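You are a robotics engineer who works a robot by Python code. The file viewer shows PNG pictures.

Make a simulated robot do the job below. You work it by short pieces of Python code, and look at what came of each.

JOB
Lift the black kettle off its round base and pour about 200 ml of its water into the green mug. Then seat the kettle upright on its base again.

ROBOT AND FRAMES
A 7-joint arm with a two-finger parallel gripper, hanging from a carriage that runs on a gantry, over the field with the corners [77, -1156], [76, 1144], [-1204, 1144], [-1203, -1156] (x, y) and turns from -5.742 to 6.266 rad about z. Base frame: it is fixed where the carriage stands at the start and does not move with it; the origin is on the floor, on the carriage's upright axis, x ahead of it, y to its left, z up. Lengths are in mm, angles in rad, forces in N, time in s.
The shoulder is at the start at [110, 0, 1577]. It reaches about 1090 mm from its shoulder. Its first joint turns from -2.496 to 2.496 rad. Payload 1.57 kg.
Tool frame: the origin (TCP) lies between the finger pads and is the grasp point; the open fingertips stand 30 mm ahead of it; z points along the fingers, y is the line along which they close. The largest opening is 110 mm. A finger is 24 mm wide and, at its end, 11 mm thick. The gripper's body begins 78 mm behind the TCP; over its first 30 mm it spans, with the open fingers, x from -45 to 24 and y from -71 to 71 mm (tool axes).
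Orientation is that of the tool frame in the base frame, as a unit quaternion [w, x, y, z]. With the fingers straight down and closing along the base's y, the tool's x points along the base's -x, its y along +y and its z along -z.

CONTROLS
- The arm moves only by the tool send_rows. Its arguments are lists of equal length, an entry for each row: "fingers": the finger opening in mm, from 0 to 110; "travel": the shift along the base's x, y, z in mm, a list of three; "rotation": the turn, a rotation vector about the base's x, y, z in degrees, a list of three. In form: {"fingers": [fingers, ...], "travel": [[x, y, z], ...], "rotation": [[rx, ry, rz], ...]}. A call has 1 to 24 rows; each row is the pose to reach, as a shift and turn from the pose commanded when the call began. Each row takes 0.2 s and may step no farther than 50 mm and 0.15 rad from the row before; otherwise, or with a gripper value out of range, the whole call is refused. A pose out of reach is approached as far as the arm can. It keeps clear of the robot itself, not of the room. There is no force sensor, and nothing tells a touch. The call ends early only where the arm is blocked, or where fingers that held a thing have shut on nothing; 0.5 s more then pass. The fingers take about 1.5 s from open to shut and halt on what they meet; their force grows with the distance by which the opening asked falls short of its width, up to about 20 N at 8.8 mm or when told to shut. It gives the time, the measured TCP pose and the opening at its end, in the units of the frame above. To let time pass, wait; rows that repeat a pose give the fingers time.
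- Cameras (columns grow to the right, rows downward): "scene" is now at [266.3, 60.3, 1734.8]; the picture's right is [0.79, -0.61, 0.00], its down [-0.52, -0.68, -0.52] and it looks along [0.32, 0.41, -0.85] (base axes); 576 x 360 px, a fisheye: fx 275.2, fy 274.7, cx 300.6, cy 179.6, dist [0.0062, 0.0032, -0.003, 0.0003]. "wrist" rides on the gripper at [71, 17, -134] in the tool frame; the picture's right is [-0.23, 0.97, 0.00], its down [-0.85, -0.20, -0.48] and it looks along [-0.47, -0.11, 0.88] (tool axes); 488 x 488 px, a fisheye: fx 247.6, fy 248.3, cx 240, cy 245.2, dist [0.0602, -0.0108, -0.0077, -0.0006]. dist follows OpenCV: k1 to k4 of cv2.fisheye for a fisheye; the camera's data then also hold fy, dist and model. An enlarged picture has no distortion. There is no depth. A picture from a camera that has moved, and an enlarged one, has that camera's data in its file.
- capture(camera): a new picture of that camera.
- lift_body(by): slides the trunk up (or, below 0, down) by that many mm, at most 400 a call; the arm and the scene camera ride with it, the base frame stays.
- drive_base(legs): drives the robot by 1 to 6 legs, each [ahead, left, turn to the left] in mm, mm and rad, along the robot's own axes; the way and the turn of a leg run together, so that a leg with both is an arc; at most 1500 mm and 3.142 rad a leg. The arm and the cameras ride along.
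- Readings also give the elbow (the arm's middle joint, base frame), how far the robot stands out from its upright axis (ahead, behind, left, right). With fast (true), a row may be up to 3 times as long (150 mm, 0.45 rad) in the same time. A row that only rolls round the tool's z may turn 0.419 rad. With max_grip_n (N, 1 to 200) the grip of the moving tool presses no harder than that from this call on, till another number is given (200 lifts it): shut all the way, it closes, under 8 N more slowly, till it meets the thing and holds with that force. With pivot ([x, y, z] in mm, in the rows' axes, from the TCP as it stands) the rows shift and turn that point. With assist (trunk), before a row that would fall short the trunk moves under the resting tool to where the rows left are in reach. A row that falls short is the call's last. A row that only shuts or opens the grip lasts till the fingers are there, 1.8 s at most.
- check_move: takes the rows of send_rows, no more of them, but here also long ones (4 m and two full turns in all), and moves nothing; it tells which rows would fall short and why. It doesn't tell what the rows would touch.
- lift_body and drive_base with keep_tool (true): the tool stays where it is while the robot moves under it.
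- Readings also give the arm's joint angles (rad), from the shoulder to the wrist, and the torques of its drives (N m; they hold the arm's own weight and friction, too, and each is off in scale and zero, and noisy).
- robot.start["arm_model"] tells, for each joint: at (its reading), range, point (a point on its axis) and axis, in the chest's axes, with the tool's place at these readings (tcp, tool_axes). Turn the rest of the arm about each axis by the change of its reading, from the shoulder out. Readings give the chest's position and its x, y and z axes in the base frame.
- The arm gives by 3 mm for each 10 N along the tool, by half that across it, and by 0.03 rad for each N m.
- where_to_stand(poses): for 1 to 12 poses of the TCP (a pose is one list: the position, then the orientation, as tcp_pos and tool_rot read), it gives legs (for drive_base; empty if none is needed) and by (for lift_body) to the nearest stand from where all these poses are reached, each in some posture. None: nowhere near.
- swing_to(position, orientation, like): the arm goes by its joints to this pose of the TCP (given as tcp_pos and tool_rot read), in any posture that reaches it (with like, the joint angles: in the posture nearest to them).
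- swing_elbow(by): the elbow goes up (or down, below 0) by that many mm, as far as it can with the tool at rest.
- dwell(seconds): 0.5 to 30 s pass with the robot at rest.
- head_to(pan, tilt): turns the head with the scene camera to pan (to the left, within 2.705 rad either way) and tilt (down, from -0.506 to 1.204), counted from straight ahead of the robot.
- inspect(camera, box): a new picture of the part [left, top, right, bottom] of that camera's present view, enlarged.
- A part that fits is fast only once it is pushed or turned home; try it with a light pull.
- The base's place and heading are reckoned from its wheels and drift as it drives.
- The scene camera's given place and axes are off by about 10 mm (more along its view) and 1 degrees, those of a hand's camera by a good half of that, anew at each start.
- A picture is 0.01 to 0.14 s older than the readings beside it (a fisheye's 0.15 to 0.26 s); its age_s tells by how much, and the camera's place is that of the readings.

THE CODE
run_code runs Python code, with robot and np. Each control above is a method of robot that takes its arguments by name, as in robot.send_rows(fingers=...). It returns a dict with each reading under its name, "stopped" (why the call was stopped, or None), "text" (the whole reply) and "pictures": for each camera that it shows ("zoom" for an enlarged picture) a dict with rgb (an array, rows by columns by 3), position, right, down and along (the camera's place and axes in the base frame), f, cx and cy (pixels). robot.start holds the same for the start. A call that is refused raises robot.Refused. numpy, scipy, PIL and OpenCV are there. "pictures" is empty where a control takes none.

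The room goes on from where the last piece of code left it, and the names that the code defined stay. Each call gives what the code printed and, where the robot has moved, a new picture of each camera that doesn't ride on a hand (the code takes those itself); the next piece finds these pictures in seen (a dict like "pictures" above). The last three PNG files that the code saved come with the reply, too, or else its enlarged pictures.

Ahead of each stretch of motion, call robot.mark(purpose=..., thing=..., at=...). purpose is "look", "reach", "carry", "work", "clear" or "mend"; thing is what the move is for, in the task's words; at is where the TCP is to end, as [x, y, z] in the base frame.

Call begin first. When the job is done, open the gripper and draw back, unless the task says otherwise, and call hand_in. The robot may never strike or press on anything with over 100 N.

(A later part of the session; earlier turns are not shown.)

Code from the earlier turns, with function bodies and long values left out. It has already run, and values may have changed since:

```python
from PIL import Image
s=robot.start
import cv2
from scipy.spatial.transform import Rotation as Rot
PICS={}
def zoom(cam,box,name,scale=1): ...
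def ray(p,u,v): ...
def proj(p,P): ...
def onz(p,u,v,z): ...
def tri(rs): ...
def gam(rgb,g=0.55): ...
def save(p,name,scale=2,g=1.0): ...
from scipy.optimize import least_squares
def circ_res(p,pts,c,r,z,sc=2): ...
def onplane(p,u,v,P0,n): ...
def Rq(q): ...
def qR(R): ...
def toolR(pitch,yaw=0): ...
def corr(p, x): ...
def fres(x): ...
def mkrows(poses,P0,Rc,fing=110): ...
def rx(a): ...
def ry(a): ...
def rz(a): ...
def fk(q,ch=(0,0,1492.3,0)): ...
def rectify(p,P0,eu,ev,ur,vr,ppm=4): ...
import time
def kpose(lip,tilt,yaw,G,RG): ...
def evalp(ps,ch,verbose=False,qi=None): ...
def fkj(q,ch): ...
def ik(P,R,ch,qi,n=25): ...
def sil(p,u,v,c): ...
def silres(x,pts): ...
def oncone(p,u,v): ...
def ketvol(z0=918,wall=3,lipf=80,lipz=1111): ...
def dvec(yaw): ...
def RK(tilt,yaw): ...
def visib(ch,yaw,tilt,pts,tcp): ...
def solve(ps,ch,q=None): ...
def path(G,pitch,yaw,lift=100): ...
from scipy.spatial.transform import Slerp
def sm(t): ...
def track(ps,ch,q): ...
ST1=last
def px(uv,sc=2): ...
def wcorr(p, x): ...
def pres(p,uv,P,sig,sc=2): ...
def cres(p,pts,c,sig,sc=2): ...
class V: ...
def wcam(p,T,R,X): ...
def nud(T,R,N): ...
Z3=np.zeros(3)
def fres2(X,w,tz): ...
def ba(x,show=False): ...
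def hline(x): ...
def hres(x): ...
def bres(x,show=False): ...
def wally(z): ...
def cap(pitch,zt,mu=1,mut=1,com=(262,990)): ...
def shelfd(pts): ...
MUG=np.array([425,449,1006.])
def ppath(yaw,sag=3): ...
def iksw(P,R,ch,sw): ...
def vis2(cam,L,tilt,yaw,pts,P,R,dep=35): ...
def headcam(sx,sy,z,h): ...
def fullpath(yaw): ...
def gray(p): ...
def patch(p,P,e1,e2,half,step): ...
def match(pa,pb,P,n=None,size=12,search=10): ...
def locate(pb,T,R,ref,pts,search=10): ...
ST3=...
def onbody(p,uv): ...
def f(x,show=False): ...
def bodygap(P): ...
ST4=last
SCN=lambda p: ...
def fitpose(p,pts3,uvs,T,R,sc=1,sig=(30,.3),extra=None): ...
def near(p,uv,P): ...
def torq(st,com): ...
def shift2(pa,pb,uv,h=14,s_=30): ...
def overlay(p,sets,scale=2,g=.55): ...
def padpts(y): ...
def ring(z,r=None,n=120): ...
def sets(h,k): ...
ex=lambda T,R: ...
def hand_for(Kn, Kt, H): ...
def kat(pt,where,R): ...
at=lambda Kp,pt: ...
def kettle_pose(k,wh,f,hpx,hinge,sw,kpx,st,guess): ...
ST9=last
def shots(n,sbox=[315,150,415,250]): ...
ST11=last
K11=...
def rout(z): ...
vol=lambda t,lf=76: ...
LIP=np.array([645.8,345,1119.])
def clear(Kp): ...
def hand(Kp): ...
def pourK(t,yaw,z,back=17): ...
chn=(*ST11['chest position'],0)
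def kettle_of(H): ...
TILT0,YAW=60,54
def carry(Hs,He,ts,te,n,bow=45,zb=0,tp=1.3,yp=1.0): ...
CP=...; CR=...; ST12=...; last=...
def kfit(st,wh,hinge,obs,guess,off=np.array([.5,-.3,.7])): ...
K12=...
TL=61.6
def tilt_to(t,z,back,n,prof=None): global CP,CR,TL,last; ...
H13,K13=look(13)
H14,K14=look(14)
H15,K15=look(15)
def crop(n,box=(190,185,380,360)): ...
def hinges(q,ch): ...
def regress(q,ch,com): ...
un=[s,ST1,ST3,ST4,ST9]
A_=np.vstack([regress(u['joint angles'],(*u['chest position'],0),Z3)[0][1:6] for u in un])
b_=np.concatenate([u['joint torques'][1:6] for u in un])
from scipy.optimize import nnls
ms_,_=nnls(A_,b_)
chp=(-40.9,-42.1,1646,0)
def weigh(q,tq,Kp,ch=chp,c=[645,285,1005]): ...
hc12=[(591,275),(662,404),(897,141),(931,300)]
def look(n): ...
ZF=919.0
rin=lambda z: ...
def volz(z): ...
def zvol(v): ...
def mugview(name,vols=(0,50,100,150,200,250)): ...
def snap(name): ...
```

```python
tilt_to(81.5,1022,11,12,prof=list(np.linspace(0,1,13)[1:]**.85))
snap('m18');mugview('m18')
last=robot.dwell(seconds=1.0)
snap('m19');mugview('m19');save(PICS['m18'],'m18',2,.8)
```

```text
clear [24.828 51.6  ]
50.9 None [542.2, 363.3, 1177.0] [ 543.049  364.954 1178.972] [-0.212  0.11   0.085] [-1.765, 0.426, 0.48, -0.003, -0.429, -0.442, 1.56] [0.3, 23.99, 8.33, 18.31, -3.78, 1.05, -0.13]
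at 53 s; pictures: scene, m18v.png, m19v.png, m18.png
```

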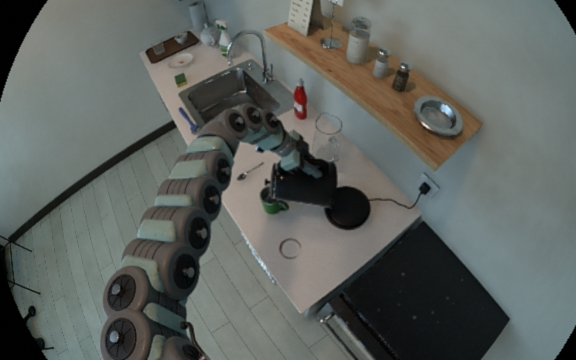

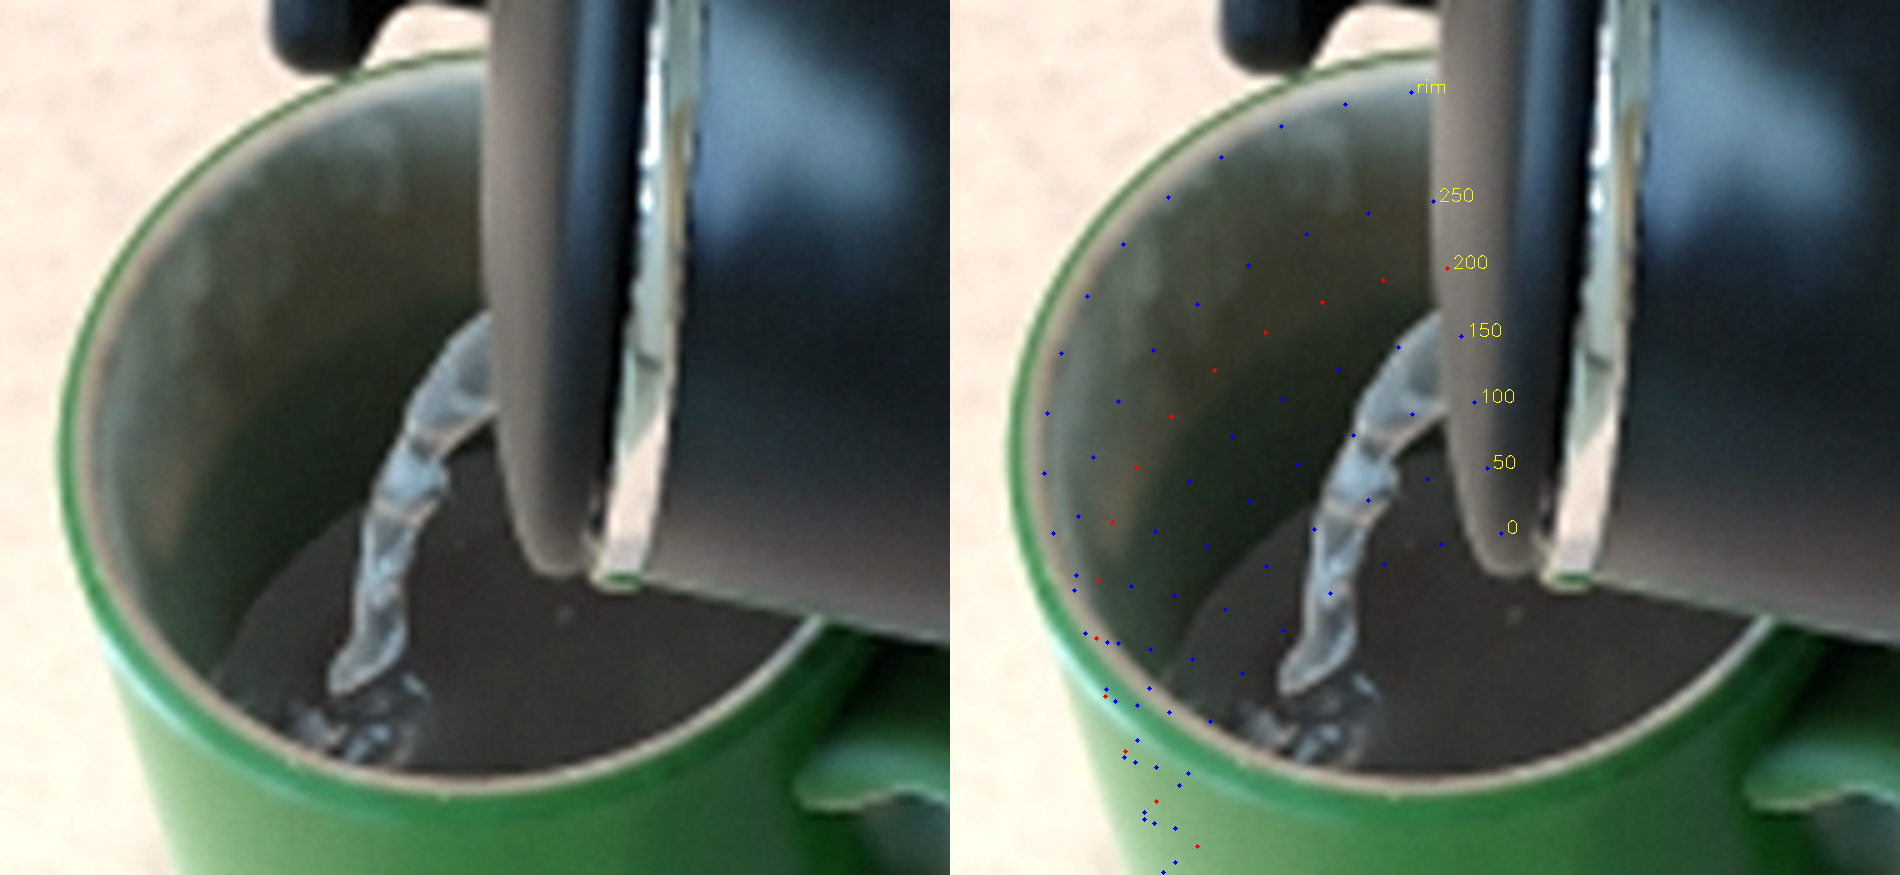

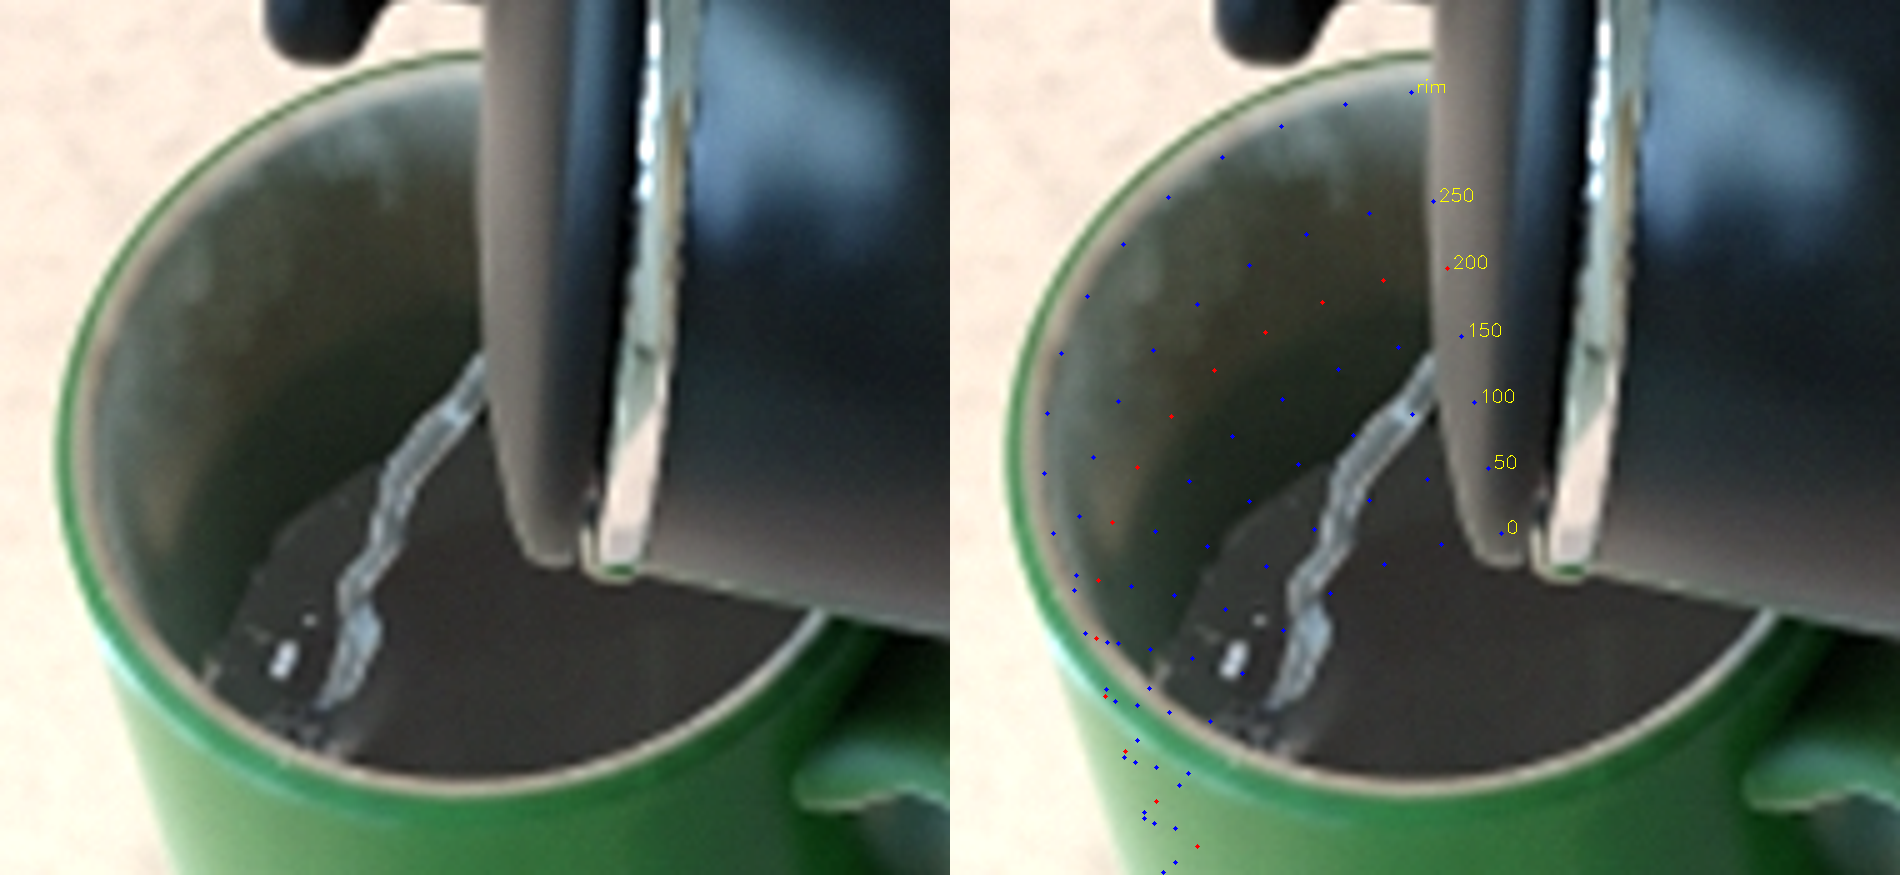

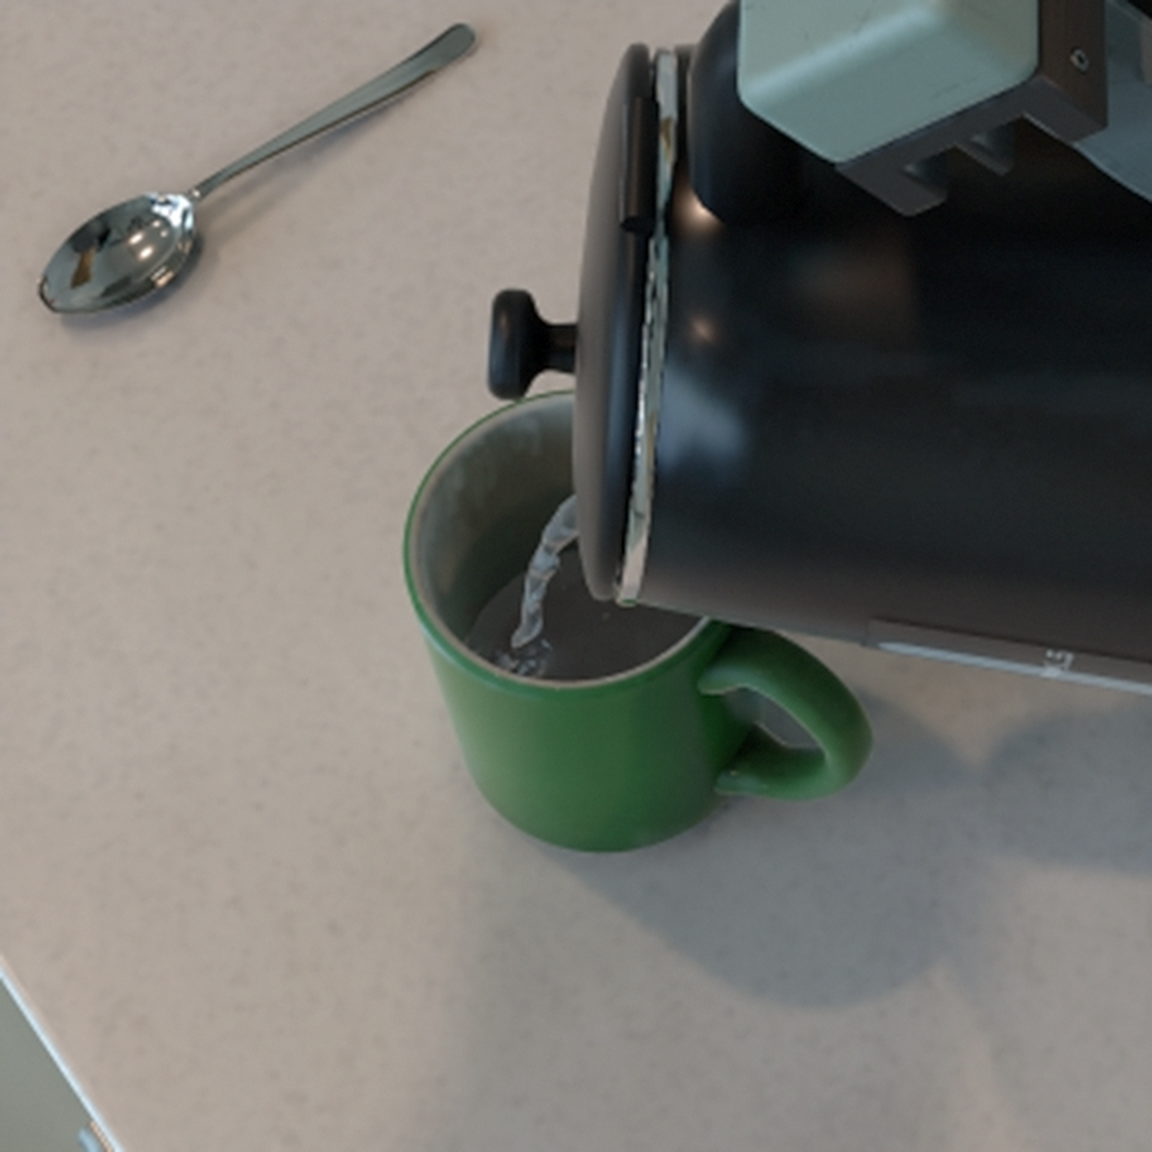

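```python
H20,K20=look(20);mugview('m20');save(PICS['wh20'],'wh20',2,.6)
p=zoom('scene',[240,150,380,260],'k20',2);save(p,'k20',2,.7)
```

```text
[[587.1, 267.2], [659.0, 398.0], [917.0, 129.5], [932.5, 294.5]]
tilt 80.98 in-hand [-0.277  0.35  -0.043] tip [645.38  197.772 993.861] lip fwd,left,up [-11.3  -2.2  15. ] hand [ 546.3  362.2 1177.9] res 6.1
k20 {'position': array([ 225.4,   18.1, 1889.2]), 'right': array([ 0.793, -0.609, -0.   ]), 'down': array([-0.52 , -0.678, -0.52 ]), 'along': array([ 0.316,  0.412, -0.854]), 'f': 1074.4, 'cx': 247.4, 'cy': 181.0, 'age_s': 0.176} (576, 576, 3)
at 57 s; pictures: m20v.png, wh20.png, k20.png
```

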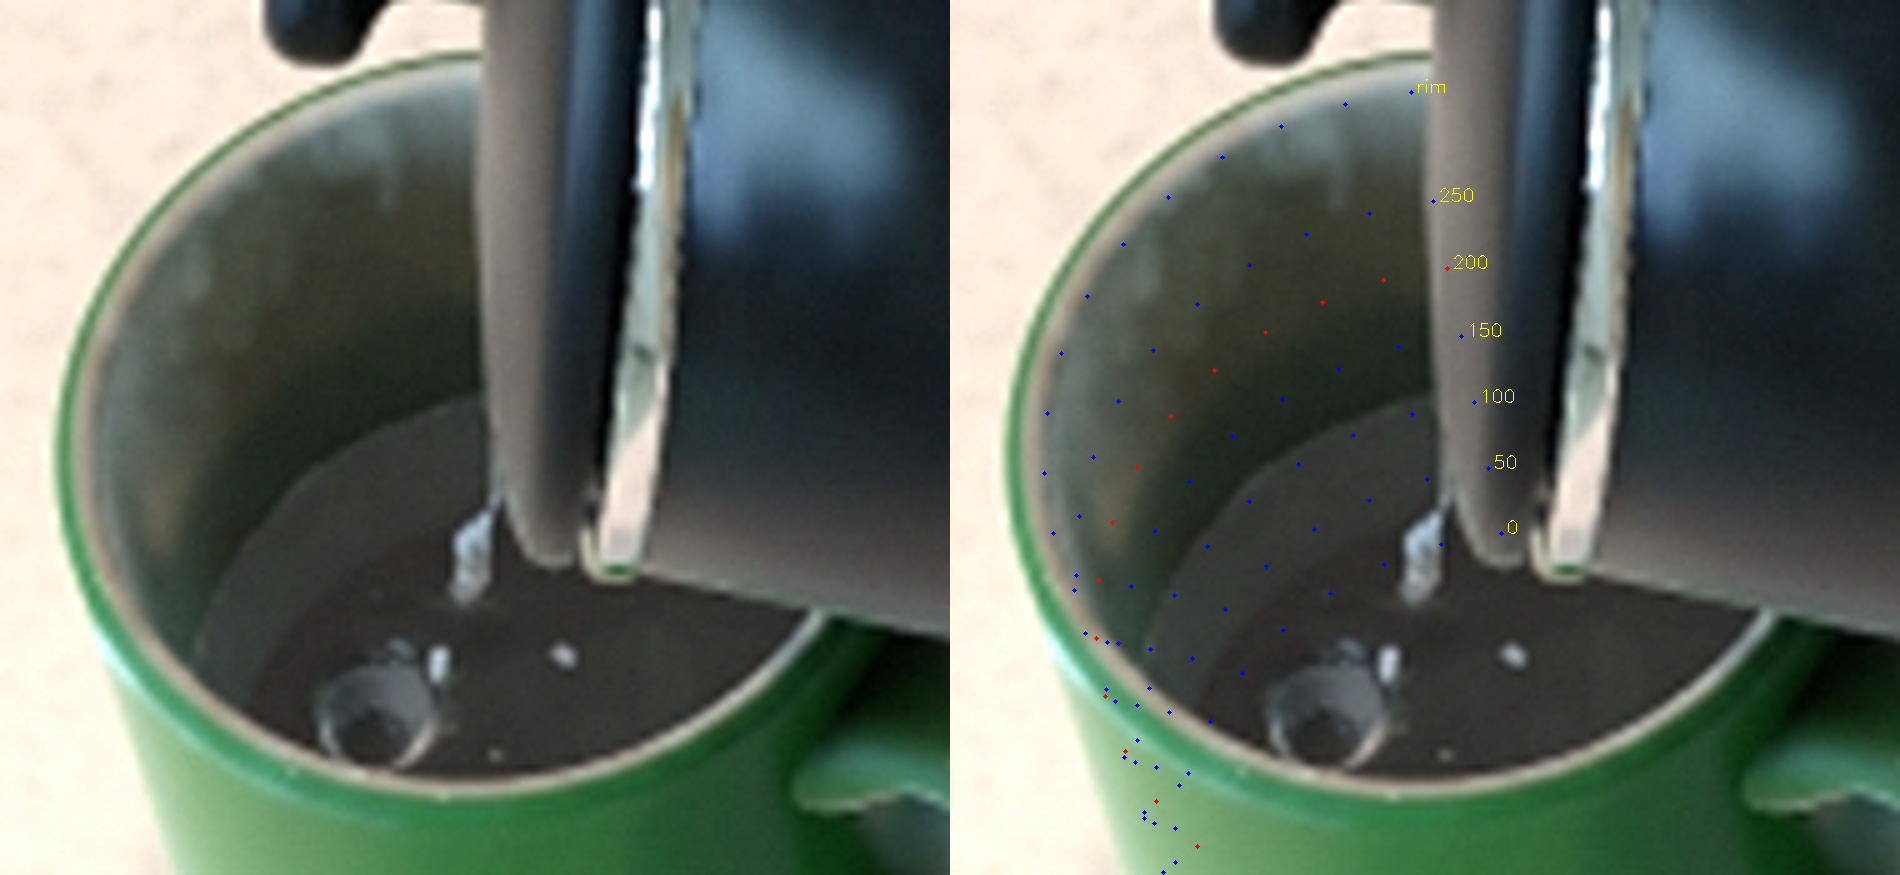

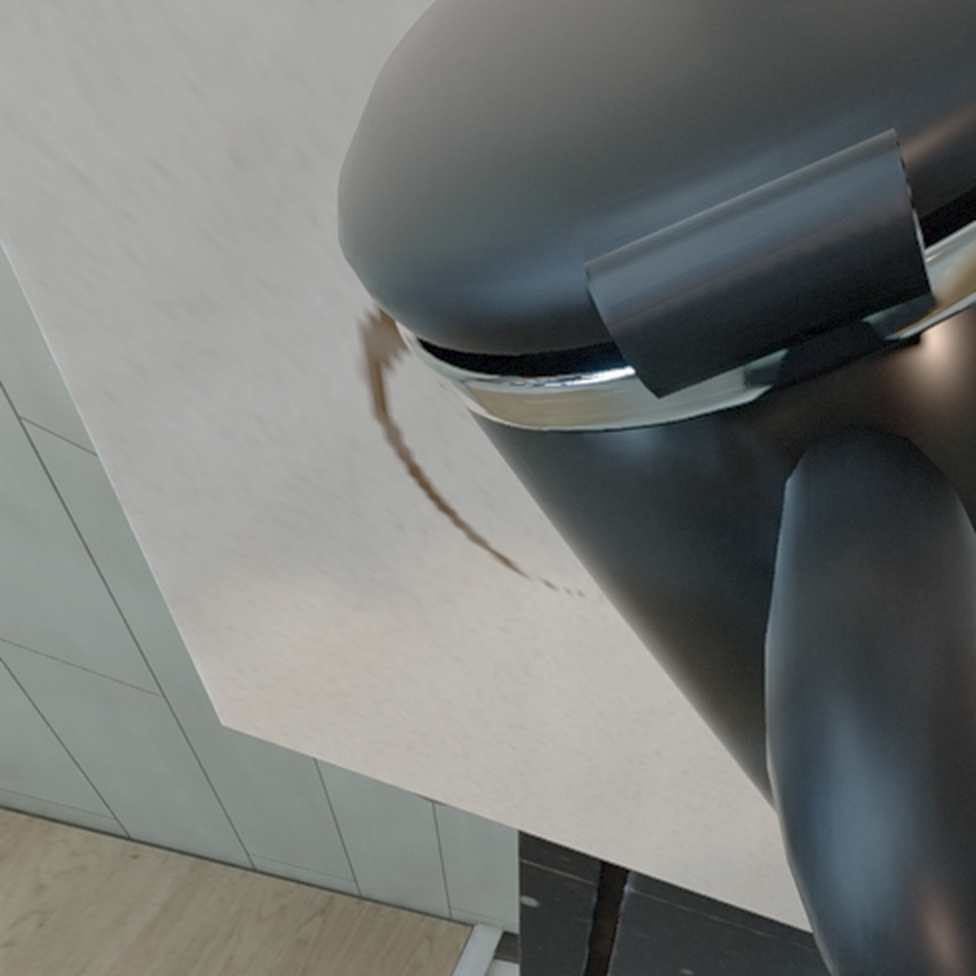

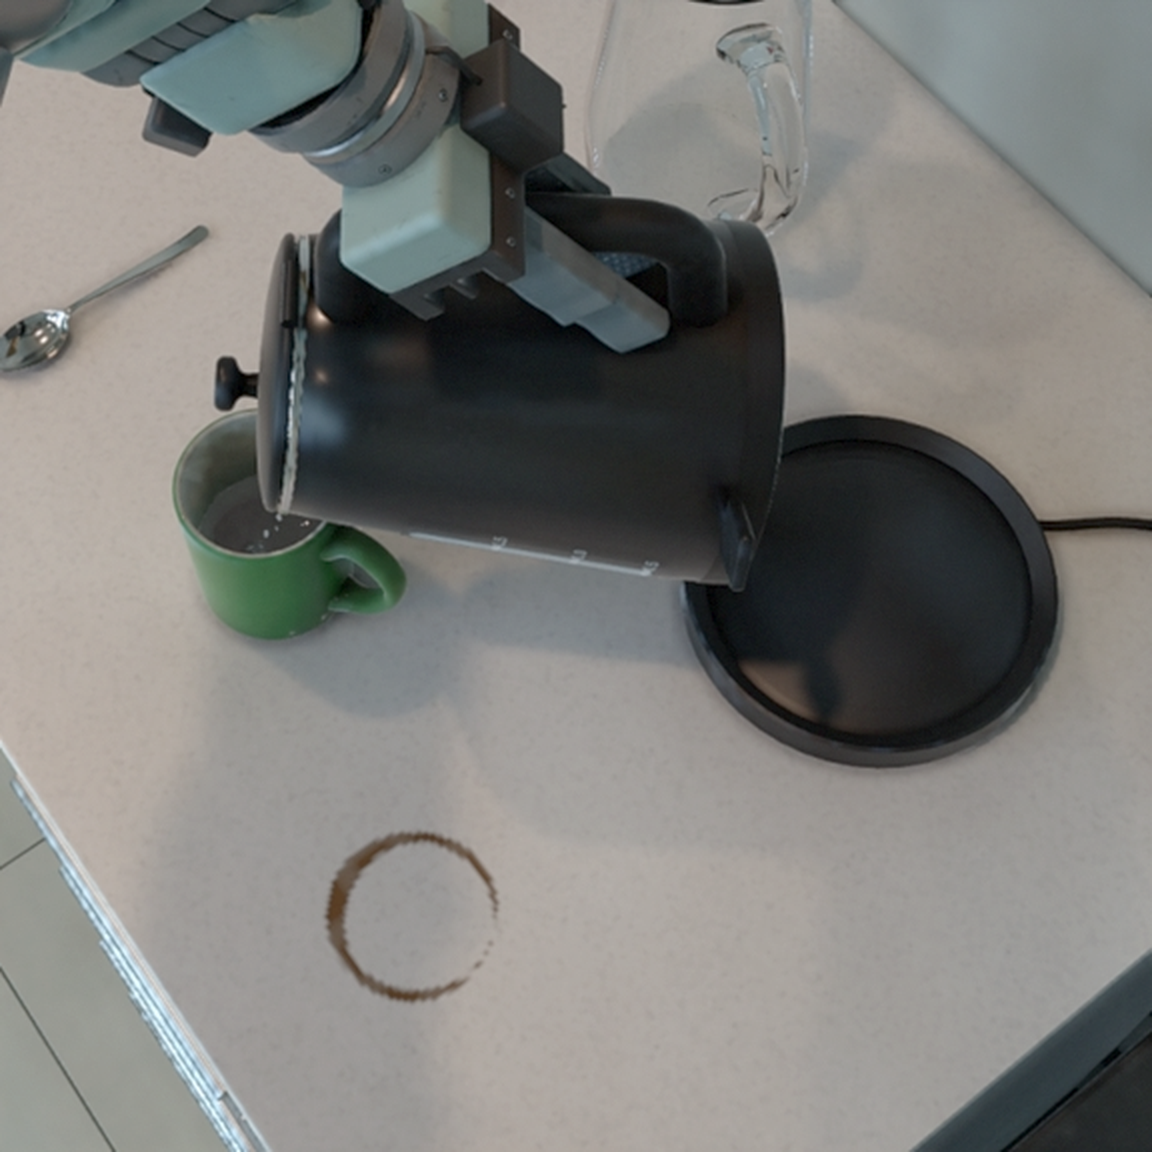

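```python
from scipy.ndimage import map_coordinates,gaussian_filter
def level(name,lo=10,hi=270,full=False):
    p=SCN(PICS[name]);im=gaussian_filter(p['rgb'][150:400,150:420,2].astype(np.float32),.7)
    zs=np.arange(zvol(lo)-2,zvol(hi)+2,.5);a=np.radians(np.arange(72,140,1.5));r_=rin(zs)[:,None]
    uv=proj(p,np.stack([MUG[0]+r_*np.cos(a),MUG[1]+r_*np.sin(a),zs[:,None]+0*a],-1).reshape(-1,3))-150
    I=map_coordinates(im,[uv[:,1],uv[:,0]],order=1).reshape(len(zs),-1)
    d=np.median(I[:-6]-I[6:],axis=1);i=d.argmax()
    return (round(volz(zs[i+3])),round(float(d[i]),1),round(float(np.max(d[np.abs(np.arange(len(d))-i)>10])),1))
print([level(n) for n in ['m15','m17','m18','m19','m20']])
a=PICS['m20']['rgb'][280:450,230:450];b=PICS['m18']['rgb'][280:450,230:450];c=cv2.resize(PICS['k20']['rgb'][245:330,100:210],(220,170),interpolation=cv2.INTER_CUBIC)
Image.fromarray(gam(np.hstack([b,a,c]),.7)).resize((1980,510),Image.LANCZOS).save('cmp.png')
m14=SCN(PICS['m14']);flo=[(497,645),(515,620),(540,601),(570,590),(600,585),(620,586)]
for r_ in [33.5,34.3,35.3]:print(r_,least_squares(lambda x:cres(m14,flo,np.r_[MUG[:2],x,r_],.5),[915]).x,np.round(least_squares(lambda x:cres(m14,flo,np.r_[MUG[:2],x,r_],.5),[915]).fun,1))
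```

```text
[(119, -0.1, -0.1), (27, 9.0, 0.2), (70, 11.3, 0.5), (90, 11.2, 0.8), (113, 10.8, 0.3)]
33.5 [919.682] [-0.9  0.8  1.3  0.3 -0.4 -1.4]
34.3 [918.048] [-1.2  0.7  1.4  0.5 -0.3 -1.3]
35.3 [916.013] [-1.6  0.6  1.4  0.6 -0.1 -1.2]
at 57 s; pictures: cmp.png
```

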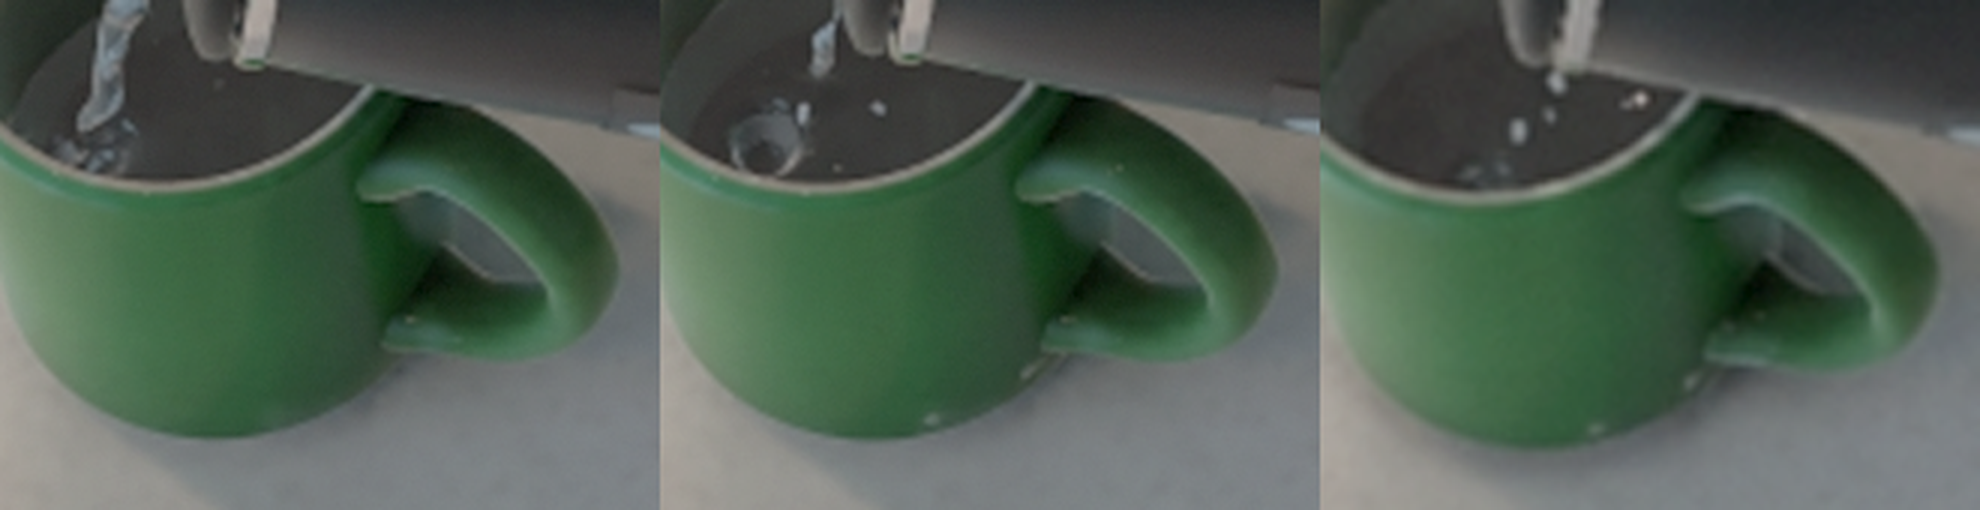

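```python
def backrows(t=68,z=1028,back=12,prof=(.1,.28,.5,.72,.9,1)):
    Ks=kettle_of((CP,CR));Ke=pourK(t,YAW,z,back);sl=Slerp([0,1],Rot.concatenate([Ks[1],Ke[1]]));l0,l1=at(Ks,LIP),at(Ke,LIP)
    return [hand(kat(LIP,l0+(l1-l0)*a,sl(a))) for a in prof]
tilt_to(86.6,1021,10,9,prof=list(np.linspace(0,1,10)[1:]**.8))
ps=backrows();rows=mkrows(ps,CP,CR,0)
vs=[];extra=0;t0=time.time();done=False
for i in range(26):
    nm='p%d'%i;snap(nm);v,q,_=level(nm,100,260);vs.append(v);print(v,q,round(time.time()-t0,1),end=' | ')
    rate=(vs[-1]-vs[-3])/2 if len(vs)>2 else 6
    if q<3:print('no reading');done=True;break
    if v+min(max(rate,0),7)>=194:done=True;break
    if len(vs)>5 and vs[-1]-vs[-5]<4:
        if v>=188 or extra>=2:done=True;break
        extra+=1;tilt_to(TL+min(2.5,(195-v)/20+.6),1021,10,4);ps=backrows();rows=mkrows(ps,CP,CR,0);vs=[]
robot.mark(purpose='work',thing='black kettle',at=list(map(float,ps[-1][0])))
last=robot.send_rows(**rows);CP,CR=ps[-1];print(done,TL,last['text']);TL=68
mugview(nm);snap('m21');print(level('m21'));mugview('m21')
```

```text
clear [25.327 64.283]
60.0 None [529.8, 373.5, 1188.4] [ 530.522  374.056 1189.254] [-0.202  0.102  0.001] [-1.773, 0.394, 0.443, 0.035, -0.454, -0.487, 1.611] [0.28, 24.36, 11.71, 15.24, -4.46, 0.71, -0.12]
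161 8.8 9.6 | 153 7.7 20.7 | 159 8.2 31.3 | 155 9.9 43.3 | 165 16.1 54.1 | 157 7.6 64.4 | 161 7.7 83.8 | clear [26.432 79.145]
62.2 None [523.6, 378.0, 1194.0] [ 524.981  378.081 1193.911] [-0.225  0.418 -0.127] [-1.777, 0.384, 0.431, 0.051, -0.471, -0.506, 1.621] [0.07, 24.59, 11.06, 15.72, -4.38, 0.51, -0.22]
188 11.2 147.6 | True 88.89999999999999 time_s: 64.1
tcp_pos: [570.6, 344.5, 1148.2]
tool_rot: [0.203, 0.302, 0.929, -0.067]
gripper_width: 22.8
joint angles: [-1.553, 0.482, 0.457, -0.059, -0.344, -0.382, 1.405]
joint torques: [0.2, 28.08, 4.45, 17.08, -2.12, 1.42, -0.03]
elbow: [306.5, 317.0, 1490.7]
joints allow a turn about the tool's z of: [1.571, -4.887]
trunk travel left (down, up): [-584.0, 11.0]
robot x, y, heading: [-39.7, -43.9, -0.003]
stands out: [642.0, 140.0, 513.0, 100.0]
chest position: [-40.7, -42.1, 1646.3]
chest axes: [[1.0, 0.0, -0.0007], [0.0, 1.0, -0.0005], [0.0007, 0.0005, 1.0]]
head pan, tilt: [0.916, 1.023]
(159, 2.6, 0.9)
at 64 s; pictures: scene, p7v.png, m21v.png
```

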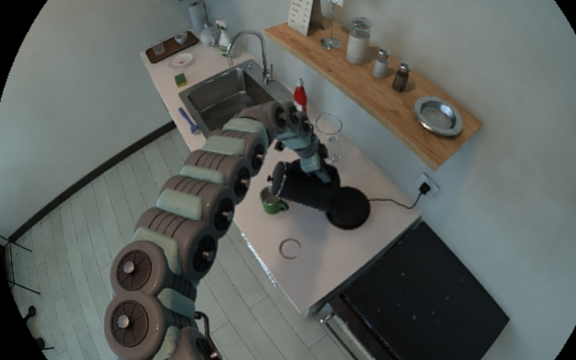

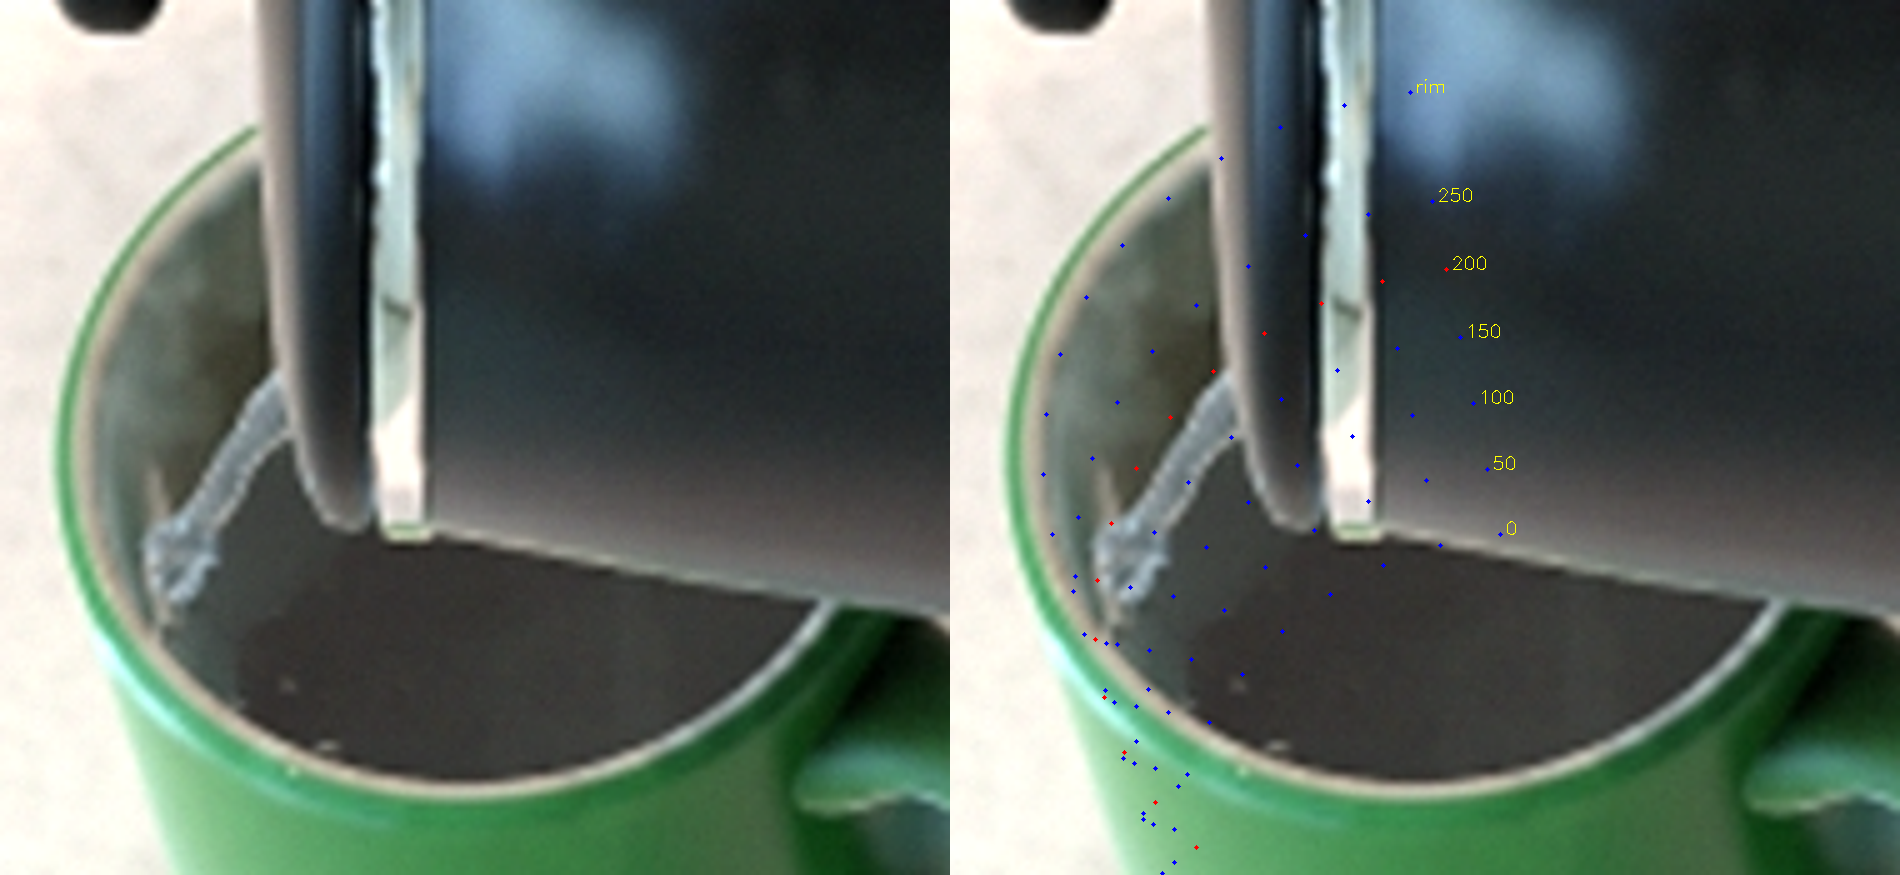

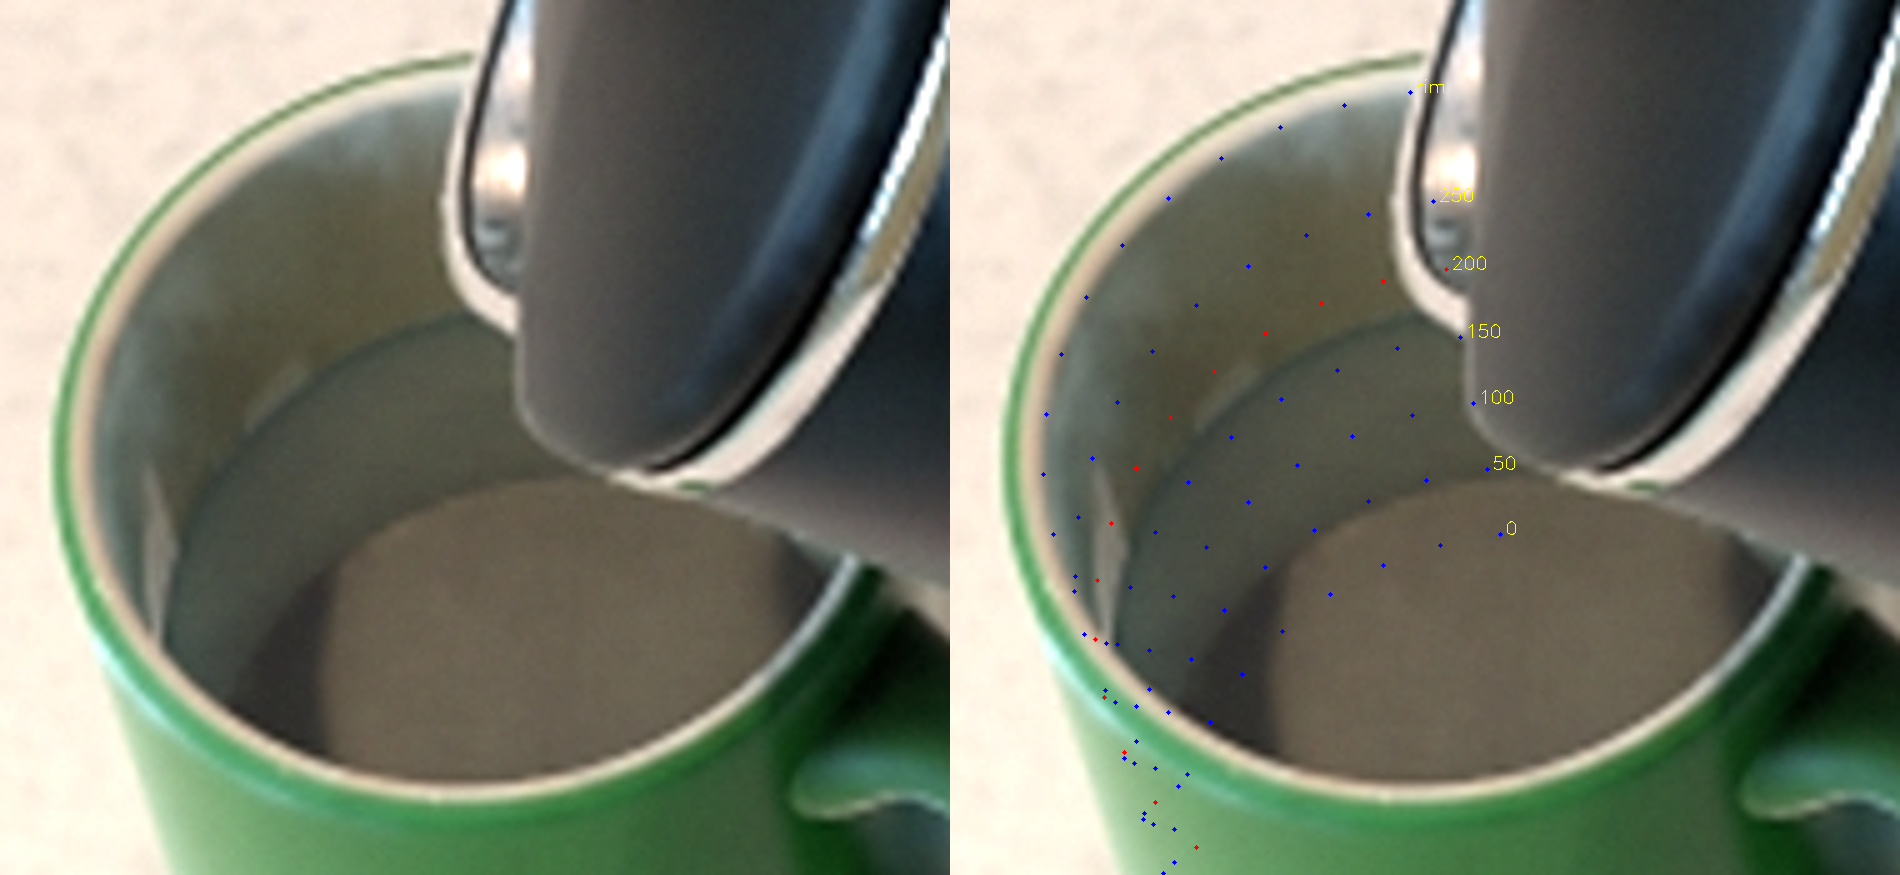

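```python
PICS['wh21']=robot.inspect(camera='wrist',box=[40,0,200,100])['pictures']['zoom'];save(PICS['wh21'],'wh21',2,.6)
ST21=last
Image.fromarray(gam(np.vstack([np.hstack([PICS['p0']['rgb'],PICS['p6']['rgb']]),np.hstack([PICS['p7']['rgb'],PICS['m21']['rgb']])]),.75)).resize((1728,1728),Image.LANCZOS).save('cmp.png')
p=zoom('scene',[240,150,380,260],'k21',2);save(p,'k21',2,.7)
```

```text
k21 {'position': array([ 225.4,   18.1, 1889.2]), 'right': array([ 0.793, -0.609, -0.   ]), 'down': array([-0.52 , -0.678, -0.52 ]), 'along': array([ 0.316,  0.412, -0.854]), 'f': 1074.4, 'cx': 247.4, 'cy': 181.0, 'age_s': 0.202} (576, 576, 3)
at 64 s; pictures: wh21.png, cmp.png, k21.png
```

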